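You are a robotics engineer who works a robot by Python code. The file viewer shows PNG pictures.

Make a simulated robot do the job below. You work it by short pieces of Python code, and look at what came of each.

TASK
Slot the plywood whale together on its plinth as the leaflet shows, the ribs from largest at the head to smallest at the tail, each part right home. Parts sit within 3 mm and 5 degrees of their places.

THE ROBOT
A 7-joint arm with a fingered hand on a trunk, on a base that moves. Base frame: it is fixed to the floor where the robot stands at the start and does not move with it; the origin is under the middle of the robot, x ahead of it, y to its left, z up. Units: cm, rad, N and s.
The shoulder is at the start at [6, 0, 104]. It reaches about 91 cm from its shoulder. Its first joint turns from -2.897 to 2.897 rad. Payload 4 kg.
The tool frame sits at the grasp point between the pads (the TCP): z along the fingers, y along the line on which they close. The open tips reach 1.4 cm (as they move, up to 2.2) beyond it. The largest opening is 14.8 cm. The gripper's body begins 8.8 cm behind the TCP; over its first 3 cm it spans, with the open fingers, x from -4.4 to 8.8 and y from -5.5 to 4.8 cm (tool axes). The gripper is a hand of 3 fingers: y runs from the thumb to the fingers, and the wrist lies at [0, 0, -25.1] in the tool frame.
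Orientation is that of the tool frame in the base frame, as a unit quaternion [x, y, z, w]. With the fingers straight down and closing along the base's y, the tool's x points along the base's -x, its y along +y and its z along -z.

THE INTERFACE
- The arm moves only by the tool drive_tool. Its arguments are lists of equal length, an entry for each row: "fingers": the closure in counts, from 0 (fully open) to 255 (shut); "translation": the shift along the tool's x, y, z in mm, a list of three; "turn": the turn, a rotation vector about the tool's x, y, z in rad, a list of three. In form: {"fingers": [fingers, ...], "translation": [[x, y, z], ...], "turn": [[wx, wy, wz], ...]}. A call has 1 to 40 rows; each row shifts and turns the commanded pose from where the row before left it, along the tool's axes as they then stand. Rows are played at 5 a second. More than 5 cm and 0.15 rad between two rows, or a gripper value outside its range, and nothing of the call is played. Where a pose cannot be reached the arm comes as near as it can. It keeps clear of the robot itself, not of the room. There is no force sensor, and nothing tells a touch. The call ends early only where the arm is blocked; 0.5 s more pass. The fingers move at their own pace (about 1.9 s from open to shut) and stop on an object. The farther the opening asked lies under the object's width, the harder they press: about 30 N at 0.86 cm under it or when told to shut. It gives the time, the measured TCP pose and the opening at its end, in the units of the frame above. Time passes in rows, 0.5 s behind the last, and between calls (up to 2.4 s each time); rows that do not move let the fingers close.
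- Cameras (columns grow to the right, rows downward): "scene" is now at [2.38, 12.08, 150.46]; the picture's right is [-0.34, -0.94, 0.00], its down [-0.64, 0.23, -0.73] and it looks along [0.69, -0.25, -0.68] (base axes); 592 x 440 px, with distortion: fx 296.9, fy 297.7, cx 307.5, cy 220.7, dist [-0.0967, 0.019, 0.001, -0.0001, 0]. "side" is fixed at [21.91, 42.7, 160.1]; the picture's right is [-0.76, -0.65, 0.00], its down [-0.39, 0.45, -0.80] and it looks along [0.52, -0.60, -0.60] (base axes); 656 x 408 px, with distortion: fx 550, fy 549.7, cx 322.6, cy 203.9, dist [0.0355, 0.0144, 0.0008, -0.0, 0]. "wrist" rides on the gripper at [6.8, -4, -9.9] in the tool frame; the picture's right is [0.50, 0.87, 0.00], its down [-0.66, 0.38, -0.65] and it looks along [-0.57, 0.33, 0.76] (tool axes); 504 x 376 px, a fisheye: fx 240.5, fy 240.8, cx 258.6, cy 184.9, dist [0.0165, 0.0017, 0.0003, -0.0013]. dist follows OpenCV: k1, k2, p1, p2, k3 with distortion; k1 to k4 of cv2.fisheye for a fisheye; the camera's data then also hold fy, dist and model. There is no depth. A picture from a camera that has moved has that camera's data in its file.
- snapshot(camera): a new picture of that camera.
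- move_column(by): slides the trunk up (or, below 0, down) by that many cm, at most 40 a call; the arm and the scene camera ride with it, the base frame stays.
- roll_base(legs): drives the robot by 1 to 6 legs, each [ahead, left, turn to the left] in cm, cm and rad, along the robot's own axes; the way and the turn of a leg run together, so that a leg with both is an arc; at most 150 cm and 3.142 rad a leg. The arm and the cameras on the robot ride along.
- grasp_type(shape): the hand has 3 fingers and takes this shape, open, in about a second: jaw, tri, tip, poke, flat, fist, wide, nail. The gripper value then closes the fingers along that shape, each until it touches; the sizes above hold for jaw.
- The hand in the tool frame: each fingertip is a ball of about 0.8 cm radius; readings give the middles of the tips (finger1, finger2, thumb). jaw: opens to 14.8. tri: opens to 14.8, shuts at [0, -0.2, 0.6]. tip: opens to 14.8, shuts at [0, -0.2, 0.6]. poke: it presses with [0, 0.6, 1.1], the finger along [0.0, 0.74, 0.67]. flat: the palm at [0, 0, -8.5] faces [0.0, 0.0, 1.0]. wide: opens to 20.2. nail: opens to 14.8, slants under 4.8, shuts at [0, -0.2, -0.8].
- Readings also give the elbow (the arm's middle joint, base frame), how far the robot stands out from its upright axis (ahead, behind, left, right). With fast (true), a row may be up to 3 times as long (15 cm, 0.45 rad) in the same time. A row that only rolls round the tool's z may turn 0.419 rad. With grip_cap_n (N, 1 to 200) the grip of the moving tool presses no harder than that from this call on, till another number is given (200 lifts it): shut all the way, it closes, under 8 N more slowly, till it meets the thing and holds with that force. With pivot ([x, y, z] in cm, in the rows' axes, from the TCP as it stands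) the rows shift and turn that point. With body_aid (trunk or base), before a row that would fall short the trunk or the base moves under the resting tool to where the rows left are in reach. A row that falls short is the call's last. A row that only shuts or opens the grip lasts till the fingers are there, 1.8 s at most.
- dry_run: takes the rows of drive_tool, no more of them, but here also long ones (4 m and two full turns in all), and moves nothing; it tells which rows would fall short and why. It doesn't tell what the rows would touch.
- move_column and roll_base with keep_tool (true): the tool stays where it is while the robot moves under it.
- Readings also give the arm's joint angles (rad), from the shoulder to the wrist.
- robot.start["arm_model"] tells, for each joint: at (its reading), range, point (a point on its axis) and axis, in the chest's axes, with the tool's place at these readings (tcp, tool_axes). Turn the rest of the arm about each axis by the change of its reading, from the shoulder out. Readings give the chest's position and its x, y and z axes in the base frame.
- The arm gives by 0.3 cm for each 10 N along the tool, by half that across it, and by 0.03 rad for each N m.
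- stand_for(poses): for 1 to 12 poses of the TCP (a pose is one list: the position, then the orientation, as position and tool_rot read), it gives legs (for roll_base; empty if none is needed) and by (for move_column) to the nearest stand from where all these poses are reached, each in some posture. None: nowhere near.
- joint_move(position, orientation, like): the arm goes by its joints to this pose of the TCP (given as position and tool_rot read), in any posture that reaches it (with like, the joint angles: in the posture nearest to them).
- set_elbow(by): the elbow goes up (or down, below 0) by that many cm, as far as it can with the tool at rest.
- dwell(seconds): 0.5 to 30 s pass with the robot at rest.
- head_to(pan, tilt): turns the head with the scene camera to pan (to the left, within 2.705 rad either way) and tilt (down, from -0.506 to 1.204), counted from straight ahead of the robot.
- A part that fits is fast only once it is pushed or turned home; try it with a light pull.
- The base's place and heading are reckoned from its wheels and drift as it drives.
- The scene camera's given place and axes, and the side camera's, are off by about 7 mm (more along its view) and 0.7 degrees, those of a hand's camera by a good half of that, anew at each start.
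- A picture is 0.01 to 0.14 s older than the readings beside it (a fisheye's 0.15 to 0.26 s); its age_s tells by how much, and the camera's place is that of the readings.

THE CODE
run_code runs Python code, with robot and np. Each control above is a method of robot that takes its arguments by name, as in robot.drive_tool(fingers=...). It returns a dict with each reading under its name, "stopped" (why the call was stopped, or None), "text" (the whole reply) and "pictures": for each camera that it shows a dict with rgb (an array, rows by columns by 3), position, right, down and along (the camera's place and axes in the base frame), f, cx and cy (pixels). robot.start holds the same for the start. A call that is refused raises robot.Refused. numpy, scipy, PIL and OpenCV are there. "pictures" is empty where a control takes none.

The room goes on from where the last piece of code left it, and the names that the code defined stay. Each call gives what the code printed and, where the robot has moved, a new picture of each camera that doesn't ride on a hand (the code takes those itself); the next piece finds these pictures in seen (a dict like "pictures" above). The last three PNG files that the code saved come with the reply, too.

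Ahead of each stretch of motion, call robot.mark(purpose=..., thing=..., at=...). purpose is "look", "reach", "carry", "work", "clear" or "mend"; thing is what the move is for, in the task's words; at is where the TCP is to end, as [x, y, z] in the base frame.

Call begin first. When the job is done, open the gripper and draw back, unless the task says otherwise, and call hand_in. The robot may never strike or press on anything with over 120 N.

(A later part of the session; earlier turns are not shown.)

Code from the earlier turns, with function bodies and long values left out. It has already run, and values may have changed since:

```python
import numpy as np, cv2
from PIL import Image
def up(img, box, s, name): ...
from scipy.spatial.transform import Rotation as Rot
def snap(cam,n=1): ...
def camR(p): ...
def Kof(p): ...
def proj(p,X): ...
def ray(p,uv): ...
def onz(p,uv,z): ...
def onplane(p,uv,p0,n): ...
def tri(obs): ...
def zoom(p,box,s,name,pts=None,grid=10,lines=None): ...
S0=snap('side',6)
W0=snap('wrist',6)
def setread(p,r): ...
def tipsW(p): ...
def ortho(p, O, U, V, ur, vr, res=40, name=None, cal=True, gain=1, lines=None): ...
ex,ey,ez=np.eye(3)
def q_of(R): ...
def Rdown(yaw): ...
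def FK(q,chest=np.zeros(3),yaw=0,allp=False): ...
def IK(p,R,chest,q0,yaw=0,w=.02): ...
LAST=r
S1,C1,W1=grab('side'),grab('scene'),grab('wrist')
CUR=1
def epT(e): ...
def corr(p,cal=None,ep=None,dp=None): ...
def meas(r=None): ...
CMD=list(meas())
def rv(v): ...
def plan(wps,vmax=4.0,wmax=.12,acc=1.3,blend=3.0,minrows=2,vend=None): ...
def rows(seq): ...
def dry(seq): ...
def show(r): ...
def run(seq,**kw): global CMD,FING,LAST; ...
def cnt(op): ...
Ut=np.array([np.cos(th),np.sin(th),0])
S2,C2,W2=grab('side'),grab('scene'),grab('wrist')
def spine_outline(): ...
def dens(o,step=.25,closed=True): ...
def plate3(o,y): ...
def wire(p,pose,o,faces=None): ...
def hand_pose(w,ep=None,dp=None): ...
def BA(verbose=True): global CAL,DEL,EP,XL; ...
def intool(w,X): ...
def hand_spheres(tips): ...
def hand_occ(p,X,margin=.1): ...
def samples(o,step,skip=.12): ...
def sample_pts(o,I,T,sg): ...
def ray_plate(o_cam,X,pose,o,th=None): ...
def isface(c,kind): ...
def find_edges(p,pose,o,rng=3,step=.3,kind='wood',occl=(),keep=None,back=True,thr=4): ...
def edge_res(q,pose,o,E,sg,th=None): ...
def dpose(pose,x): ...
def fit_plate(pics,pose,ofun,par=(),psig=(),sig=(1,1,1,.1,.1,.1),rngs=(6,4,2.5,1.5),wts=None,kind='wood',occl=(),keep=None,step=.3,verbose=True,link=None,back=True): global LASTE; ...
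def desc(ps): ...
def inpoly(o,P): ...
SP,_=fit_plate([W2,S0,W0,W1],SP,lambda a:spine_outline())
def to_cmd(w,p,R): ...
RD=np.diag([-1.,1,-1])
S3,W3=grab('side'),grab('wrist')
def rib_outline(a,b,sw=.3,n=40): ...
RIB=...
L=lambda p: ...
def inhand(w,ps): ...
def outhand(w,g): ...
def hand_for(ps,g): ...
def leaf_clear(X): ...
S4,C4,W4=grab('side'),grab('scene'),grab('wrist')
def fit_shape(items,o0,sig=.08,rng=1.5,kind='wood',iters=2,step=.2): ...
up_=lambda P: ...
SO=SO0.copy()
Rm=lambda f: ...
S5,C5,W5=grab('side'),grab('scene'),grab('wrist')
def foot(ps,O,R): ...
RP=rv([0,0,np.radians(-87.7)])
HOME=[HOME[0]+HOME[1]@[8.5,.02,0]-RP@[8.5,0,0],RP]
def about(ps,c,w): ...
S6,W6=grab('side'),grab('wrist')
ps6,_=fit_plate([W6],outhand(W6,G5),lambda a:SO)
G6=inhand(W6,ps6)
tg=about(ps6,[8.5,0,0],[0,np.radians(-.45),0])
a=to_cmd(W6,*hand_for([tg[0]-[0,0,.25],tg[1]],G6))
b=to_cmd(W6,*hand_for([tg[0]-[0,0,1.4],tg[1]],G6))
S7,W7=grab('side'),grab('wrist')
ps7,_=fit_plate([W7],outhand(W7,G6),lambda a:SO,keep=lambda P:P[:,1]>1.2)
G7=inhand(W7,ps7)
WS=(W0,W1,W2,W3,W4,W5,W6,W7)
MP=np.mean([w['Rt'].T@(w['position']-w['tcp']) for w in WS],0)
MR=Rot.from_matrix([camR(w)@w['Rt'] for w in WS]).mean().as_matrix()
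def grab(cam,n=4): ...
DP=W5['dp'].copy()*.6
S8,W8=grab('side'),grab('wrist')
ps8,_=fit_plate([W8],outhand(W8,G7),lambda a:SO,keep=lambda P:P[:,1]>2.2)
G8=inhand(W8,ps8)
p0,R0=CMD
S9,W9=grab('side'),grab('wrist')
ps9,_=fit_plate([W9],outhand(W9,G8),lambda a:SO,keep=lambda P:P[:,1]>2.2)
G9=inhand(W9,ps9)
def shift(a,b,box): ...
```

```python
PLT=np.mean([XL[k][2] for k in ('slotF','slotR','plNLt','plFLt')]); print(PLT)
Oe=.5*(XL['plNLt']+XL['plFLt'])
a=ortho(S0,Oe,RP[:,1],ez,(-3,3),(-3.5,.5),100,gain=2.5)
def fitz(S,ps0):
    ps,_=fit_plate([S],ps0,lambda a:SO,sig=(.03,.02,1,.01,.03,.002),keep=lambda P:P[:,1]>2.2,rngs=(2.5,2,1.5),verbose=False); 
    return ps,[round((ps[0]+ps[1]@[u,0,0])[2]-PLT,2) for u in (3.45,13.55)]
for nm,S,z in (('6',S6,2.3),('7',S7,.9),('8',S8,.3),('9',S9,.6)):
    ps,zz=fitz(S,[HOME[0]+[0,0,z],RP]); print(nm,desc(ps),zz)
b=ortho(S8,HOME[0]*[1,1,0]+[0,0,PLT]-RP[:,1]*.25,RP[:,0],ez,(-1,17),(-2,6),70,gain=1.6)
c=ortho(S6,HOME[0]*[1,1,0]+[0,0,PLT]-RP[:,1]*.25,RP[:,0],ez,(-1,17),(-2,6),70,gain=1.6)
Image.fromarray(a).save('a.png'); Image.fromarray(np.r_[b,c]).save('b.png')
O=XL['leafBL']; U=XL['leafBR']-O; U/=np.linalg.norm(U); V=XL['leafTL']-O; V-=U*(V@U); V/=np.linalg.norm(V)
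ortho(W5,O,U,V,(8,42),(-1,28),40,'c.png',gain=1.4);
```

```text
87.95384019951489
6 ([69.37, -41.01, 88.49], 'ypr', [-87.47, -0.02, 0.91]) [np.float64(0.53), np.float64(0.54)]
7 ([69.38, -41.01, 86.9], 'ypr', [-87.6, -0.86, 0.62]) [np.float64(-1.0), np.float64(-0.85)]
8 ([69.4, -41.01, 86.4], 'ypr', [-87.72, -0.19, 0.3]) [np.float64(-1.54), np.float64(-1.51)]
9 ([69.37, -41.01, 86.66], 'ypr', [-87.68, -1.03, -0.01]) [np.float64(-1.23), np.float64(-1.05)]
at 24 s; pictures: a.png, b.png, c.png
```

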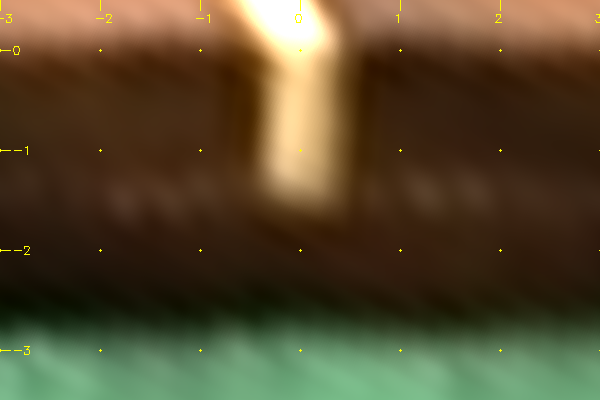

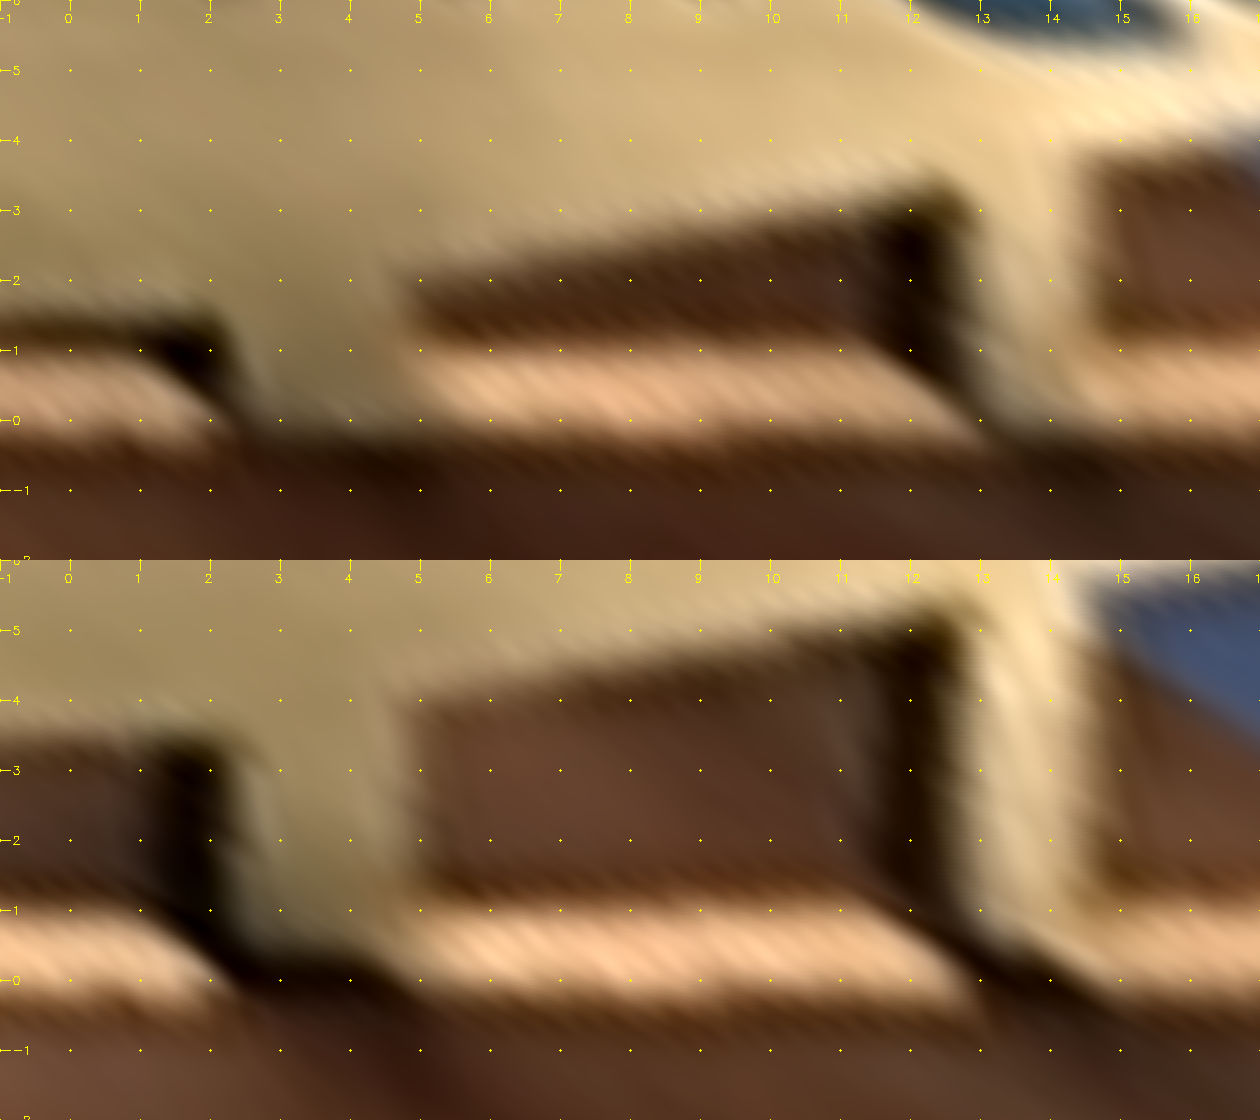

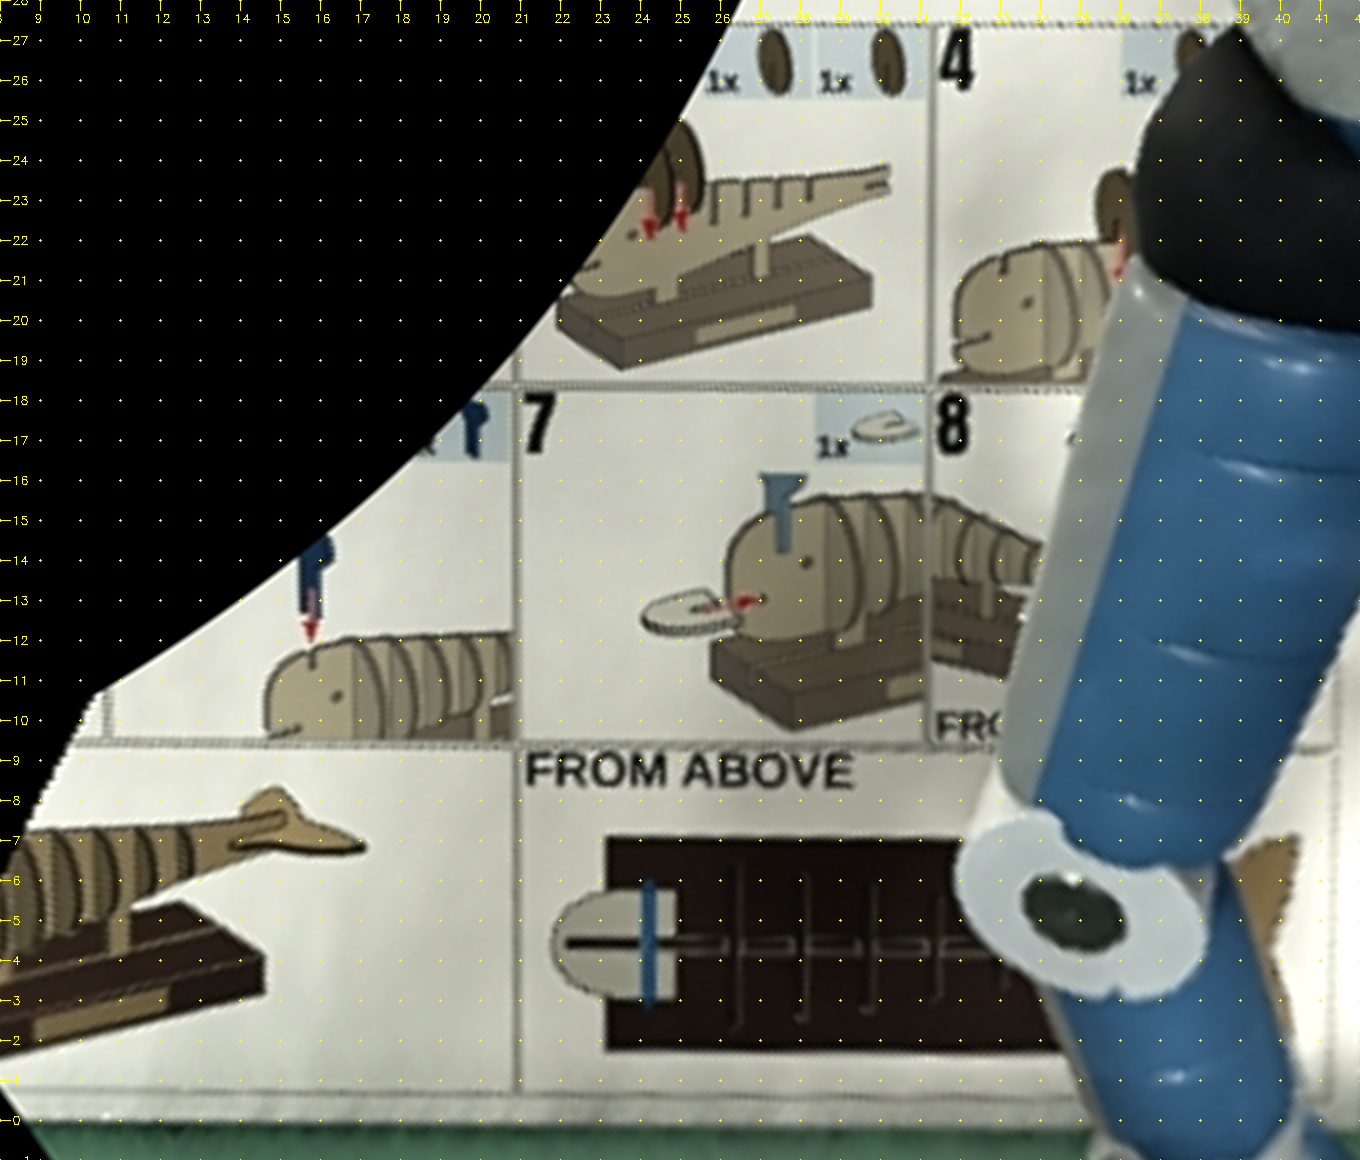

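```python
p0,R0=CMD
robot.mark(purpose='work',thing='whale spine',at=(p0-[0,0,.45]).tolist())
run([(p0+[0,0,d],R0,255) for d in (.45,.8,.8,.4,0,-.35,-.7,-1.1,-1.45,-1.7,-1.7)])
S10,W10=grab('side'),grab('wrist')
ps10,_=fit_plate([W10],outhand(W10,G8),lambda a:SO,keep=lambda P:P[:,1]>2.2); print(desc(ps10)); G10=inhand(W10,ps10); print('grip pt',G10[1].T@([0,0,.5]-G10[0]), W10['tcp'],W8['tcp'])
print('8->10',shift(S8,S10,(400,174,420,198)),fitz(S10,[HOME[0]+[0,0,.3],RP])[1])
```

```text
t 26.0 pos [ 69.94 -51.26  96.86] err [-0.15 -0.16  1.07] rot err [-0.36 -0.26 -0.01] open 0.83 stopped None
 tips [[0.38, 0.45, 0.5], [-0.51, 0.45, 0.42], [0.06, -1.15, 0.43]] q [0.079, 0.977, -0.866, 1.285, 0.812, 1.278, -1.056] chest [15.03, -24.65, 114.06]
d [0.   0.   0.07] [-0.21 -0.   -0.02] sd [0.02 0.01 0.02] [0.06 0.08 0.03] par [] [(380, 0.26)]
([69.31, -40.95, 86.55], 'ypr', [-87.95, -0.0, -0.65])
grip pt [10.12  0.21  9.9 ] [ 70.03 -51.19  96.89] [ 70.13 -51.15  97.08]
8->10 (array([-0.15, -0.02]), 0.99) [np.float64(-1.53), np.float64(-1.48)]
at 26 s; pictures: scene, side
```

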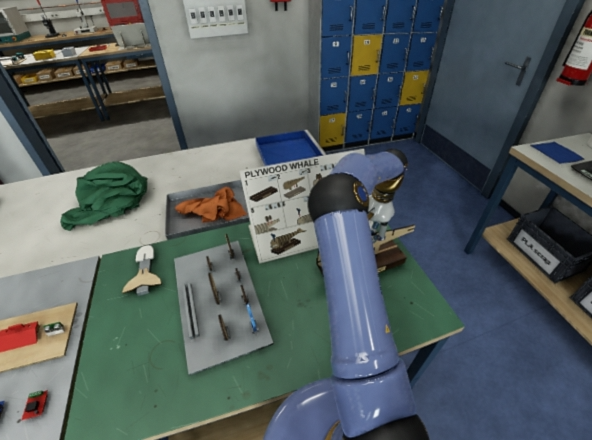

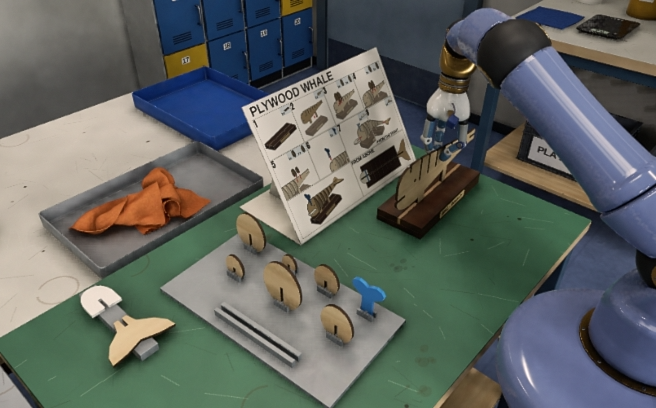

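```python
p0,R0=CMD
run([(np.r_[p0[:2],z],R0,255) for z in (96.3,96.8,97.05,97.16)])
S11,W11=grab('side'),grab('wrist')
ps11,_=fit_plate([W11],outhand(W11,G8),lambda a:SO,keep=lambda P:P[:,1]>2.2); print(desc(ps11)); G11=inhand(W11,ps11); print('grip pt',G11[1].T@([0,0,.5]-G11[0]), W11['tcp'])
print('10->11',shift(S10,S11,(400,174,420,198)),shift(S10,S11,(465,128,478,146)),fitz(S11,[HOME[0]+[0,0,.3],RP])[1])
```

```text
t 27.3 pos [ 70.   -51.08  97.11] err [-0.09  0.02 -0.05] rot err [-0.05  0.08  0.01] open 0.81 stopped None
 tips [[0.38, 0.45, 0.5], [-0.51, 0.45, 0.42], [0.06, -1.15, 0.43]] q [0.079, 0.969, -0.864, 1.286, 0.805, 1.285, -1.052] chest [15.22, -24.66, 113.87]
d [ 0.11  0.07 -0.15] [ 0.23 -0.6   0.01] sd [0.02 0.01 0.02] [0.06 0.09 0.03] par [] [(382, 0.23)]
([69.33, -40.88, 86.6], 'ypr', [-87.87, -0.34, -0.46])
grip pt [10.11  0.21 10.01] [ 70.04 -51.06  97.1 ]
10->11 (array([-0.01,  0.11]), 0.993) (array([ 0.11, -0.81]), 0.993) [np.float64(-1.46), np.float64(-1.34)]
at 27 s; pictures: scene, side
```

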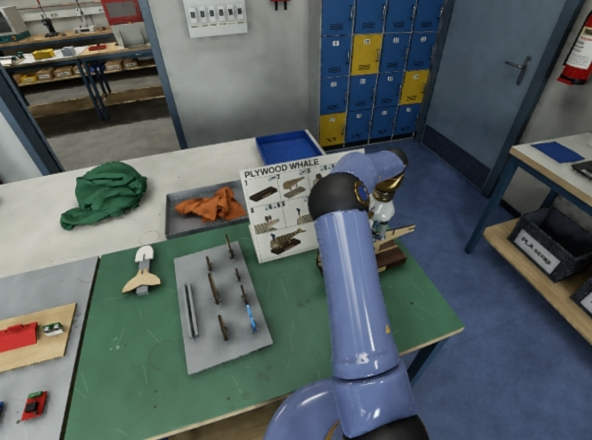

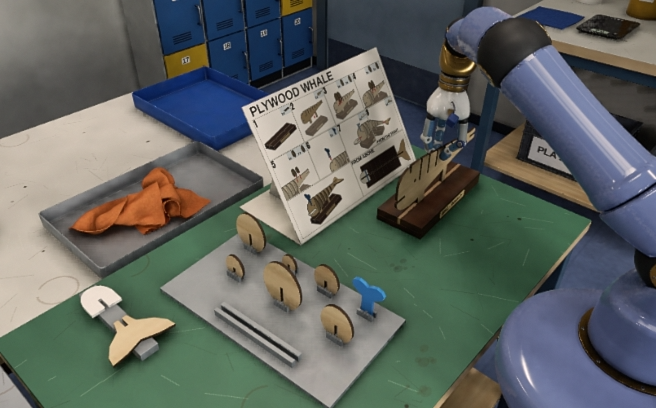

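```python
def rib_outline(a,b,s=0.,sw=.3,n=40):
    t0=np.arcsin(min(.9,(sw+.1)/a)); ts=np.linspace(t0,2*np.pi-t0,n)
    o=np.c_[a*np.sin(ts),-b*np.cos(ts)]
    return np.r_[o,[[-sw,-b*np.cos(t0)+.1],[-sw,s],[sw,s],[sw,-b*np.cos(t0)+.1]]]
RO=lambda k:rib_outline(RIB[k]['a'],RIB[k]['b'],RIB[k].get('s',0))
SP,_=fit_plate([W2,S0,W0,W1],SP,lambda a:SO,keep=lambda P:P[:,1]>1.5); print(desc(SP))
for k,d in RIB.items():
    oc=[(SP,SO)]+[(e['pose'],RO(j)) for j,e in RIB.items() if j!=k]
    d['pose'],(d['a'],d['b'],d['s'])=fit_plate([S5,W2,W1,W0,C5],[d['pose'][0]+[.08,-.1,-.2],SP[1]],lambda a:rib_outline(*a),par=(d['a'],d['b'],0),psig=(.3,.3,.2),sig=(1,1,1,.01,.005,.01),rngs=(3,2.5,2,1.5),occl=oc,keep=lambda P:P[:,1]>-d['b']+1.6,step=.2,verbose=False)
    print(k,desc(d['pose']),(d['pose'][0]-SP[0])@SP[1],np.round([d['a'],d['b'],d['s']],2))
def rib_grip(k,depth=1.0,lean=0.,dz=0.):
    d=RIB[k]; t,R=d['pose']; Rh=R@rv([0,-np.radians(lean),0])@RD
    return t+R@[0,.3,d['b']-depth]-Rh[:,2]*.5+[0,0,dz],Rh
p0,R0=CMD
robot.mark(purpose='work',thing='whale spine',at=(p0+[-.06,0,-.3]).tolist())
pd=p0+[-.06,0,0]
run([(pd-[0,0,.25],R0,255),(pd-[0,0,.55],R0,255),(pd-[0,0,.55],R0,255),(pd-[0,0,.25],R0,255),(pd-[0,0,.25],R0,cnt(4))])
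g,Rg=rib_grip(1,dz=4)
robot.mark(purpose='reach',thing='largest rib',at=rib_grip(1)[0].tolist())
p0,R0=CMD; Rm=lambda f:rv(f*Rot.from_matrix(Rg@R0.T).as_rotvec())@R0
seq=plan([(p0+[0,0,7.5],R0,cnt(4),3.5),(np.array([70,-36,106.5]),Rm(.4),cnt(4),8),(g+[0,-6,4],Rg,cnt(4),5),(g,Rg,cnt(4))],vmax=4,wmax=.13)
print(np.array([s[0] for s in seq]).round(1).tolist())
run(seq)
S12,C12,W12=grab('side'),grab('scene'),grab('wrist')
zoom(W12,(0,0,504,376),3,'a.png',grid=20,lines=wire(W12,RIB[1]['pose'],RO(1)))
SH,_=fit_plate([S12,C12],[HOME[0]+[0,0,.28],RP],lambda a:SO,sig=(.05,.03,.3,.05,.02,.005),keep=lambda P:P[:,1]>2.2,rngs=(2.5,2,1.5)); print(desc(SH))
zoom(S12,(385,120,485,230),10,'b.png',lines=wire(S12,SH,SO))
```

```text
d [ 0.04 -0.09 -0.13] [-0.15 -0.02  0.05] sd [0.01 0.01 0.01] [0.05 0.04 0.02] par [] [(479, 0.28), (647, 0.22), (228, 0.25), (119, 0.27)]
([62.2, 3.5, 85.77], 'ypr', [2.68, 0.04, -0.21])
1 ([71.81, -4.02, 90.48], 'ypr', [2.92, -0.99, -0.06]) [ 9.25 -7.97  4.69] [ 4.3   5.38 -0.09]
2 ([87.21, -10.83, 90.01], 'ypr', [2.96, -0.98, -0.14]) [ 24.31 -15.5    4.2 ] [ 3.8   4.65 -0.12]
3 ([59.82, -4.61, 89.46], 'ypr', [2.81, -1.56, -0.25]) [-2.76 -8.    3.66] [ 3.26  4.   -0.1 ]
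4 ([68.18, -11.72, 88.73], 'ypr', [2.62, -0.08, -0.01]) [  5.26 -15.49   2.91] [2.74 3.46 0.  ]
5 ([83.85, -3.47, 88.08], 'ypr', [2.78, -0.0, 0.35]) [21.3  -7.98  2.3 ] [2.25 2.82 0.02]
6 ([77.19, -11.3, 87.4], 'ypr', [3.16, 0.02, -0.34]) [ 14.28 -15.48   1.58] [1.7  2.29 0.13]
t 29.3 pos [ 69.94 -51.1   97.01] err [-0.09  0.    0.1 ] rot err [-0.05  0.08  0.01] open 4.1 stopped None
 tips [[2.38, 1.43, 0.66], [-2.27, 1.5, 0.55], [-0.01, -2.84, 0.62]] q [0.077, 0.969, -0.859, 1.293, 0.803, 1.279, -1.052] chest [15.21, -24.66, 113.87]
[[70.0, -51.1, 97.9], [70.0, -51.1, 100.1], [70.0, -50.7, 103.4], [70.0, -47.8, 104.9], [70.0, -44.8, 105.3], [70.0, -41.8, 105.7], [70.0, -38.7, 106.1], [70.1, -35.5, 106.2], [70.3, -32.1, 106.0], [70.5, -28.6, 105.6], [70.7, -25.1, 105.2], [70.9, -21.6, 104.8], [71.2, -18.1, 104.4], [71.4, -14.6, 103.9], [71.6, -10.9, 103.3], [71.7, -7.9, 102.0], [71.7, -5.8, 100.7], [71.7, -4.4, 99.8], [71.7, -3.7, 99.4]]
t 34.2 pos [71.5  -3.8  99.45] err [-0.21 -0.08  0.09] rot err [-0.08  0.18 -0.17] open 4.14 stopped None
 tips [[2.38, 1.43, 0.66], [-2.43, 1.42, 0.63], [-0.03, -2.78, 0.63]] q [-0.761, 0.771, -0.602, 1.4, 0.456, 1.096, -1.525] chest [15.18, -24.63, 113.73]
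d [ 0.01 -0.02 -0.06] [ 0.22 -0.25  0.03] sd [0.03 0.02 0.03] [0.12 0.1  0.06] par [] [(530, 0.18), (428, 0.22)]
([69.41, -41.02, 86.38], 'ypr', [-87.67, -0.25, 0.22])
at 34 s; pictures: scene, side, a.png, b.png
```

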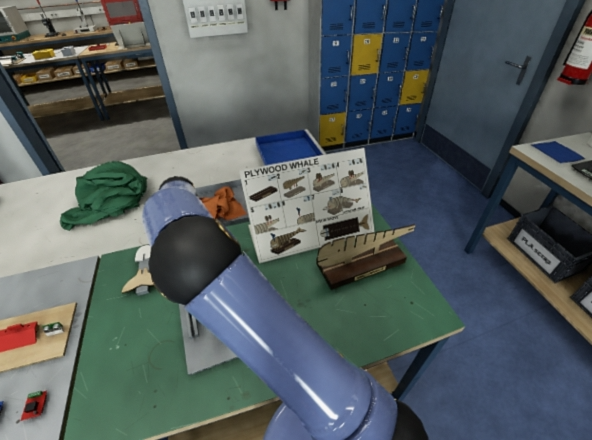

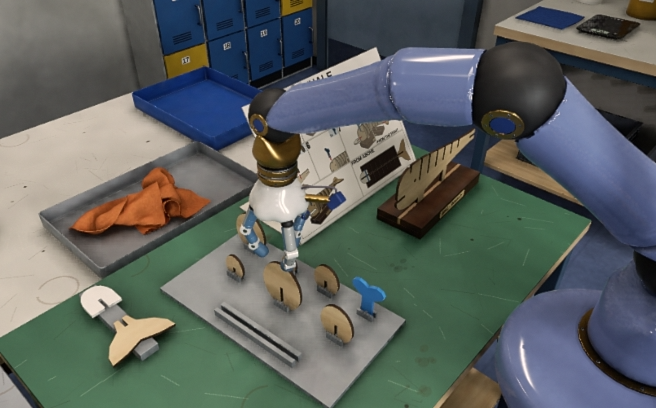

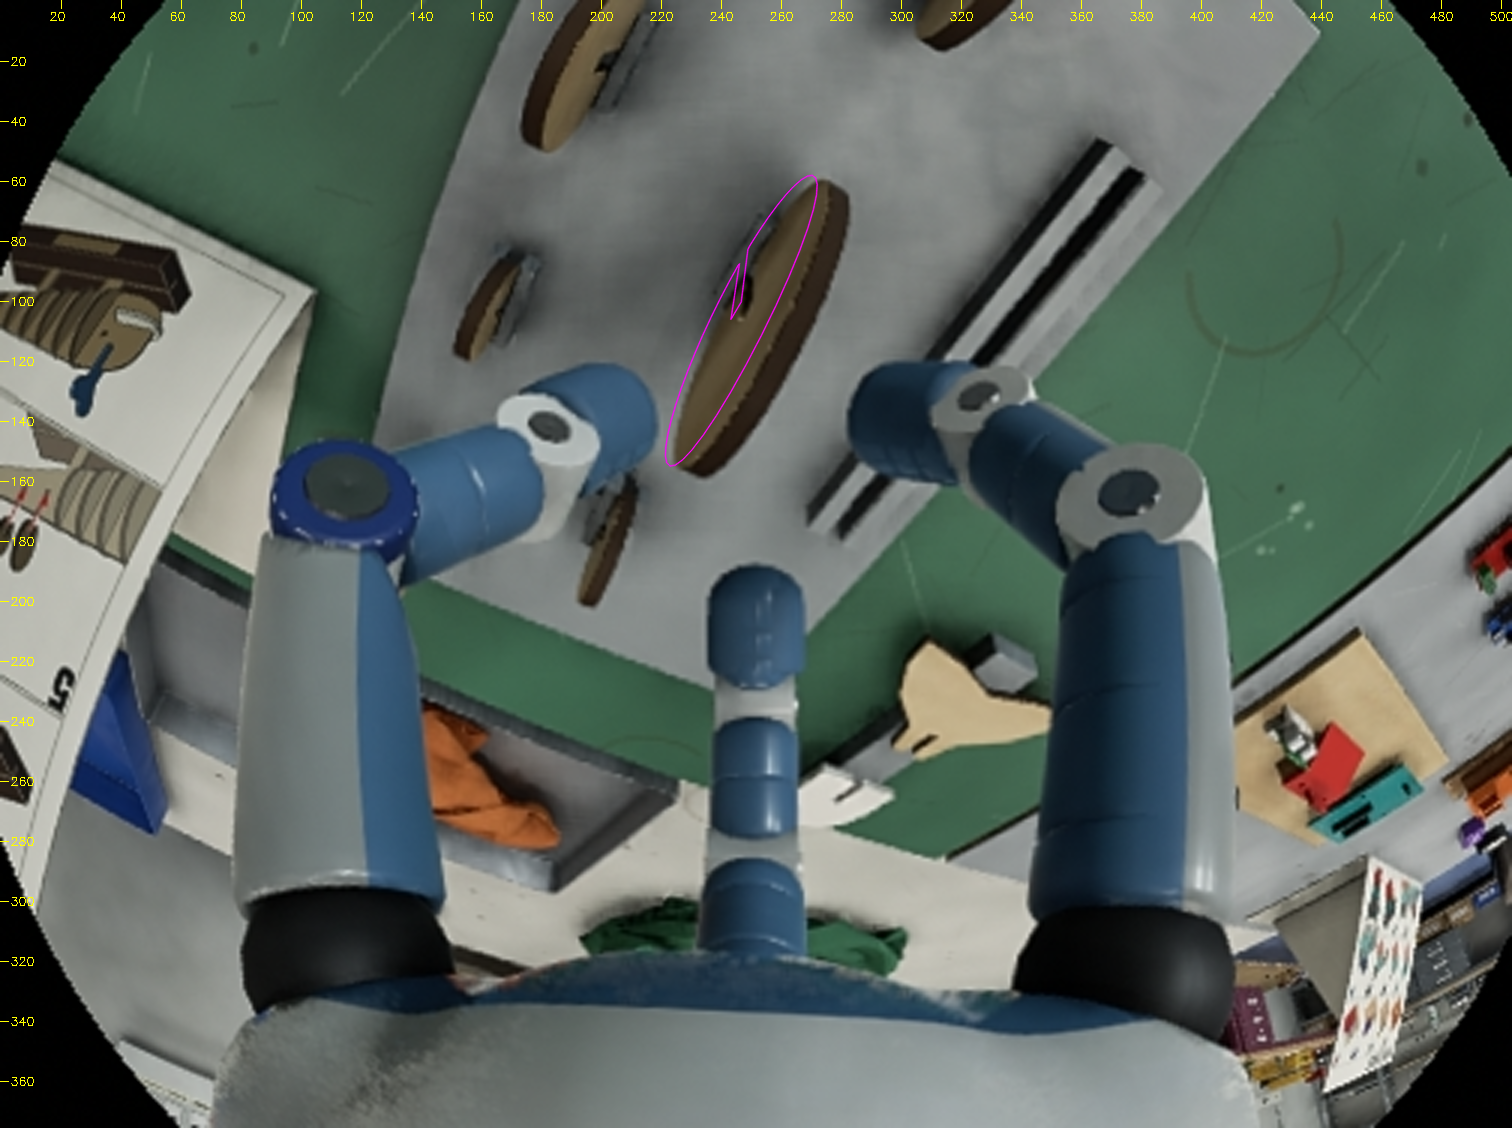

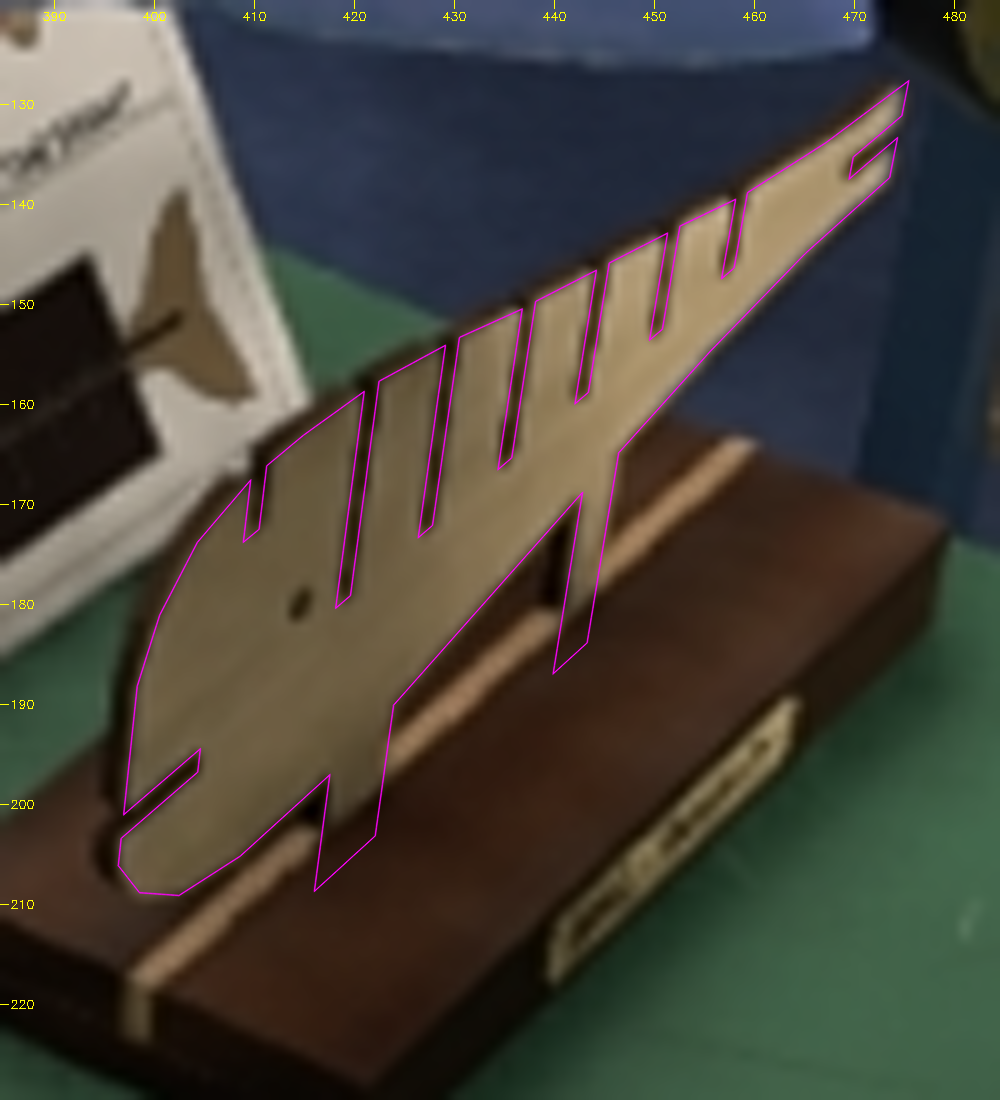

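```python
def local_rib(k,w):
    d=RIB[k]
    ps,_=fit_plate([w],d['pose'],lambda a:RO(k),sig=(.4,.4,.15,.006,.006,.01),rngs=(6,4,2.5,1.5),keep=lambda P:P[:,1]>-d['b']+2.0,step=.15)
    return ps
def grip_pose(ps,top,depth=1.0,lean=0.,off=.25):
    t,R=ps; Rh=R@rv([0,-np.radians(lean),0])@RD
    return t+R@[0,off,top-depth]-Rh[:,2]*.5,Rh
ps=local_rib(1,W12)
zoom(W12,(190,40,320,180),8,'a.png',lines=wire(W12,ps,RO(1),(1,-1)))
gp,gR=grip_pose([ps[0],rv([0,0,np.radians(2.8)])],RIB[1]['b'])
p,R=to_cmd(W12,gp,gR); print(p-CMD[0])
```

```text
d [-0.13  0.27  0.24] [-0.11 -2.1  -0.67] sd [0.02 0.01 0.04] [0.13 0.59 0.1 ] par [] [(277, 0.3)]
[ 0.18  0.2  -3.79]
at 34 s; pictures: a.png
```

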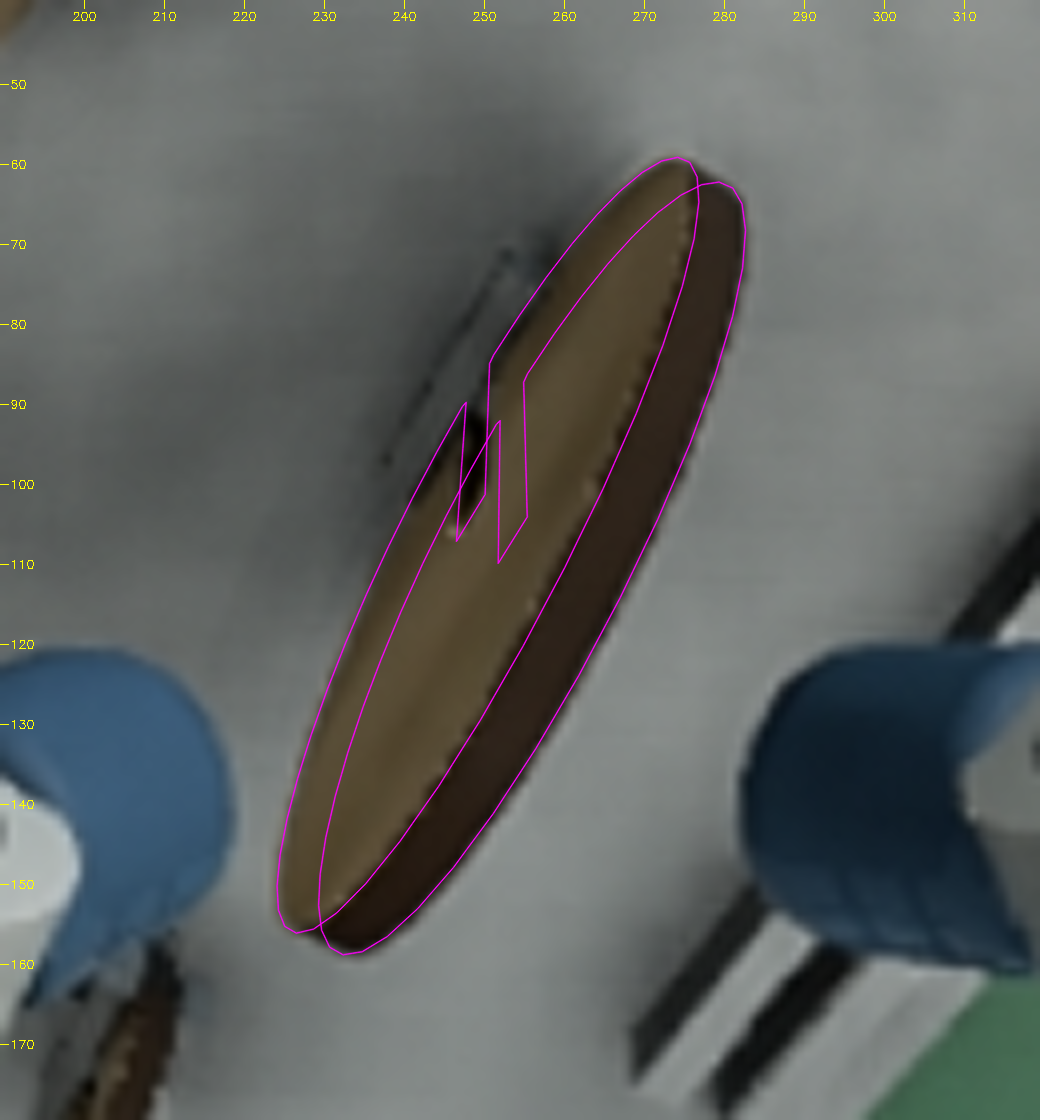

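```python
run(plan([(p,R,cnt(3.2))],vmax=1.8,acc=.8)+[(p,R,255)])
W13=grab('wrist')
robot.mark(purpose='carry',thing='largest rib',at=[69.7,-42.7,101])
p0,R0=CMD
run(plan([(p0+[0,0,5],R0,255)],vmax=2.2,acc=.8))
S14,W14=grab('side'),grab('wrist')
G=inhand(W12,ps); G=[hand_pose(W13)[1].T@(ps[0]-hand_pose(W13)[0]),hand_pose(W13)[1].T@ps[1]]
ps14=outhand(W14,G)
zoom(W14,(160,40,340,220),7,'a.png',lines=wire(W14,ps14,RO(1),(1,-1)))
ortho(S14,ps14[0]+ps14[1][:,1]*.25,Ut,ez,(-6,6),(-7,7),70,'b.png',lines=[RO(1)]);
```

```text
t 37.0 pos [71.94 -3.55 95.48] err [ 0.05 -0.03 -0.09] rot err [ 0.02 -0.11  0.29] open 0.72 stopped None
 tips [[0.66, 0.42, 0.58], [-1.1, 0.6, 0.62], [-0.02, -1.51, 0.66]] q [-0.733, 0.834, -0.56, 1.405, 0.476, 1.033, -1.543] chest [15.18, -24.62, 113.73]
t 38.5 pos [ 71.87  -3.74 100.61] err [-0.02 -0.22  0.04] rot err [ 0.02 -0.11  0.29] open 0.79 stopped None
 tips [[0.49, 0.44, 0.39], [-0.52, 0.39, 0.32], [0.05, -1.08, 0.57]] q [-0.757, 0.773, -0.614, 1.361, 0.457, 1.143, -1.531] chest [15.19, -24.62, 113.77]
at 38 s; pictures: scene, side, a.png, b.png
```

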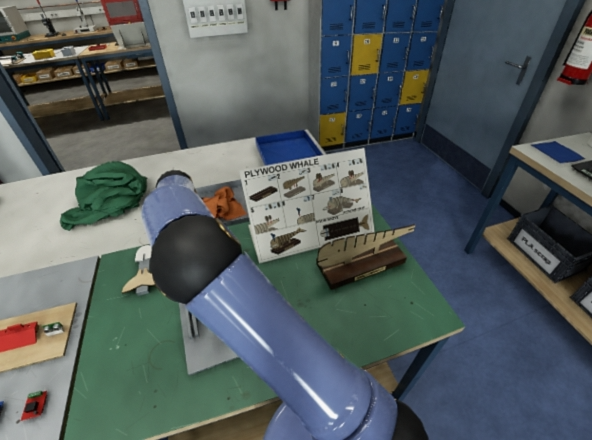

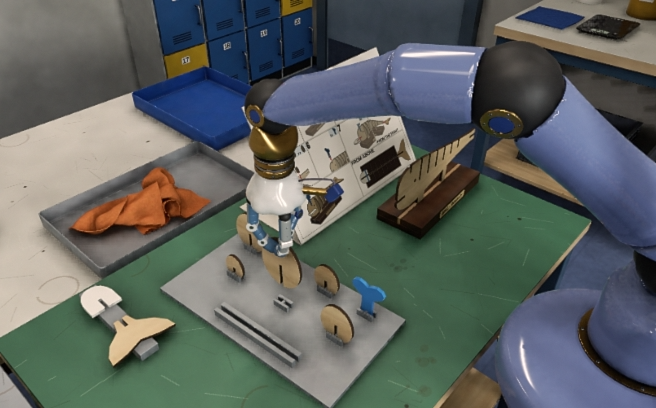

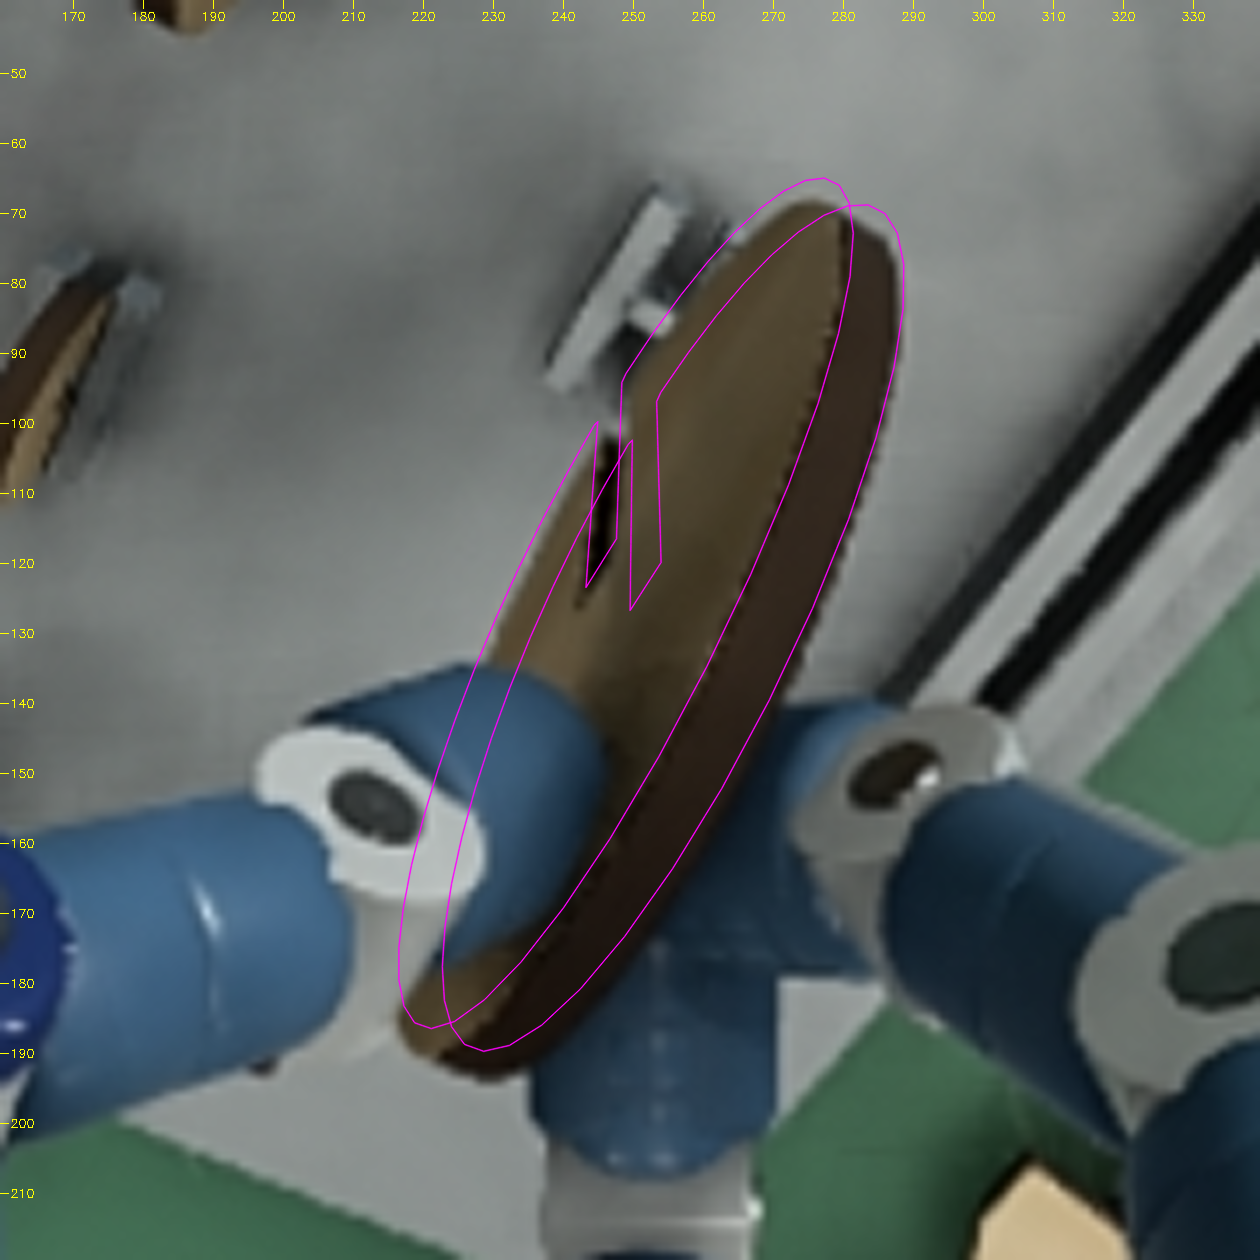

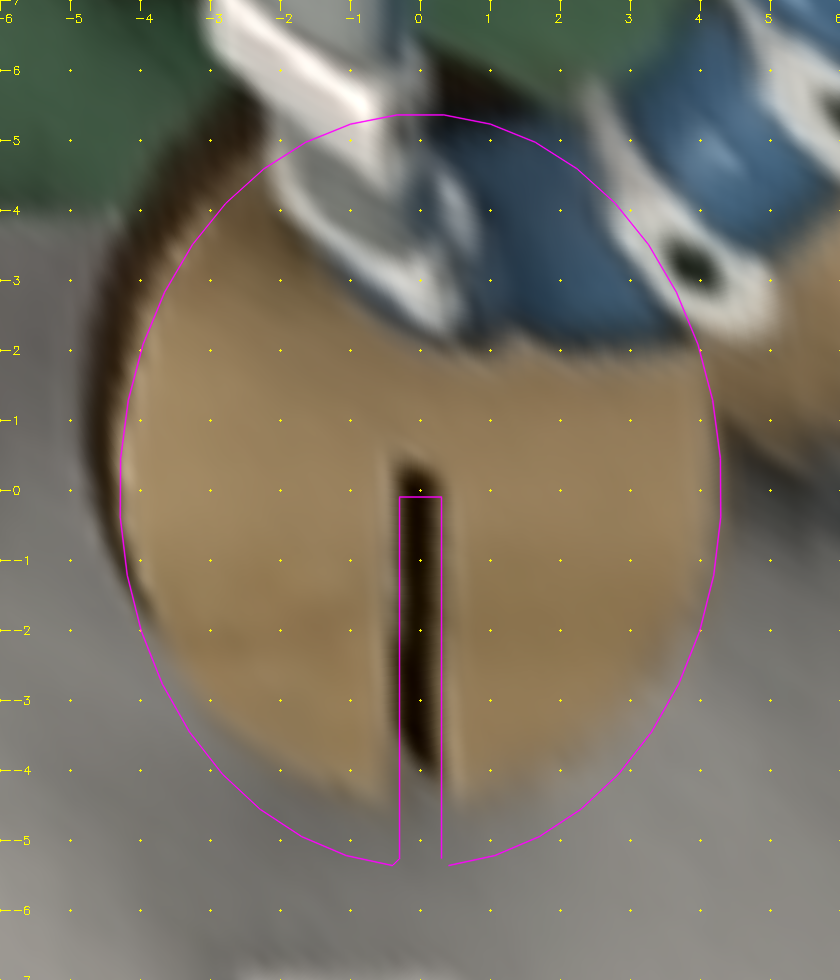

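```python
def rib_outline(a,bt,bb,sw=.3,n=40):
    t0=np.arcsin(min(.9,(sw+.1)/a)); ts=np.linspace(t0,2*np.pi-t0,n); c=-np.cos(ts)
    o=np.c_[a*np.sin(ts),np.where(c>0,bt,bb)*c]
    return np.r_[o,[[-sw,-bb*np.cos(t0)+.12],[-sw,0],[sw,0],[sw,-bb*np.cos(t0)+.12]]]
for k,bt,bb in zip(range(1,7),(5.38,4.8,4.08,3.42,2.77,2.1),(4.8,4.3,3.7,3.1,2.5,1.95)): RIB[k]['b']=bt; RIB[k]['bb']=bb
RO=lambda k:rib_outline(RIB[k]['a'],RIB[k]['b'],RIB[k]['bb'])
for k,d in RIB.items():
    oc=[(SP,SO)]+[(e['pose'],RO(j)) for j,e in RIB.items() if j!=k]
    d['pose'],(d['a'],d['b'],d['bb'])=fit_plate([S5,W2,W1,W0,C5],[d['pose'][0],SP[1]],lambda a:rib_outline(*a),par=(d['a'],d['b'],d['bb']),psig=(.3,.1,.05),sig=(1,1,1,.01,.005,.01),rngs=(3,2.5,2,1.5),occl=oc,keep=lambda P:P[:,1]>-d['bb']+1.4,step=.2,verbose=False)
    print(k,desc(d['pose']),(d['pose'][0]-SP[0])@SP[1],np.round([d['a'],d['b'],d['bb']],2))
d=RIB[1]
psS,par=fit_plate([S14],[ps14[0]+[0,0,.4],rv([0,0,.05])],lambda a:rib_outline(*a),par=(d['a'],d['b'],d['bb']),psig=(.05,.05,.3),sig=(.5,.05,.5,.01,.05,.01),rngs=(2.5,2,1.5),step=.2); print(desc(psS))
ortho(S14,psS[0]+psS[1][:,1]*.25,psS[1][:,0],psS[1][:,2],(-6,6),(-7,7),70,'b.png',lines=[rib_outline(*par)]);
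ps14,_=fit_plate([W14],[ps14[0],rv([0,0,.05])],lambda a:RO(1),sig=(.4,.4,.4,.05,.05,.05),step=.15); print(desc(ps14)); G=inhand(W14,ps14)
def gdesc(G): return 'G',G[0].round(2),np.degrees(Rot.from_matrix(G[1]@RD.T).as_rotvec()).round(2),'grip pt',(G[1].T@([0,0,.5]-G[0])).round(2)
print(*gdesc(G))
zoom(W14,(200,55,310,200),9,'a.png',lines=wire(W14,ps14,RO(1),(1,-1)))
```

```text
1 ([71.82, -4.02, 90.3], 'ypr', [2.89, -0.92, -0.02]) [ 9.26 -7.97  4.51] [4.32 5.58 4.79]
2 ([87.21, -10.83, 89.88], 'ypr', [2.98, -0.87, -0.15]) [ 24.32 -15.5    4.07] [3.81 4.79 4.3 ]
3 ([59.82, -4.61, 89.35], 'ypr', [2.84, -1.61, -0.27]) [-2.76 -8.    3.55] [3.27 4.13 3.7 ]
4 ([68.18, -11.72, 88.74], 'ypr', [2.58, -0.1, -0.02]) [  5.26 -15.49   2.92] [2.74 3.45 3.1 ]
5 ([83.85, -3.47, 88.08], 'ypr', [2.76, -0.0, 0.38]) [21.3  -7.98  2.3 ] [2.26 2.81 2.5 ]
6 ([77.2, -11.3, 87.5], 'ypr', [3.67, 0.02, -0.36]) [ 14.29 -15.49   1.68] [1.68 2.17 1.95]
d [-0.05  0.   -0.08] [ 0.14  0.89 -0.18] sd [0.05 0.05 0.08] [0.46 0.68 0.41] par [4.31 5.57 4.73] [(202, 0.13)]
([71.54, -3.88, 96.11], 'ypr', [2.68, 0.89, 0.14])
d [ 0.25  0.06 -0.15] [ 0.02  1.1  -0.67] sd [0.02 0.01 0.04] [0.09 0.49 0.12] par [] [(209, 0.22)]
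([71.83, -3.81, 95.63], 'ypr', [2.19, 1.1, 0.01])
G [-0.01 -0.23  4.98] [0.12 1.37 1.03] grip pt [-0.12  0.21  4.48]
at 38 s; pictures: b.png, a.png
```

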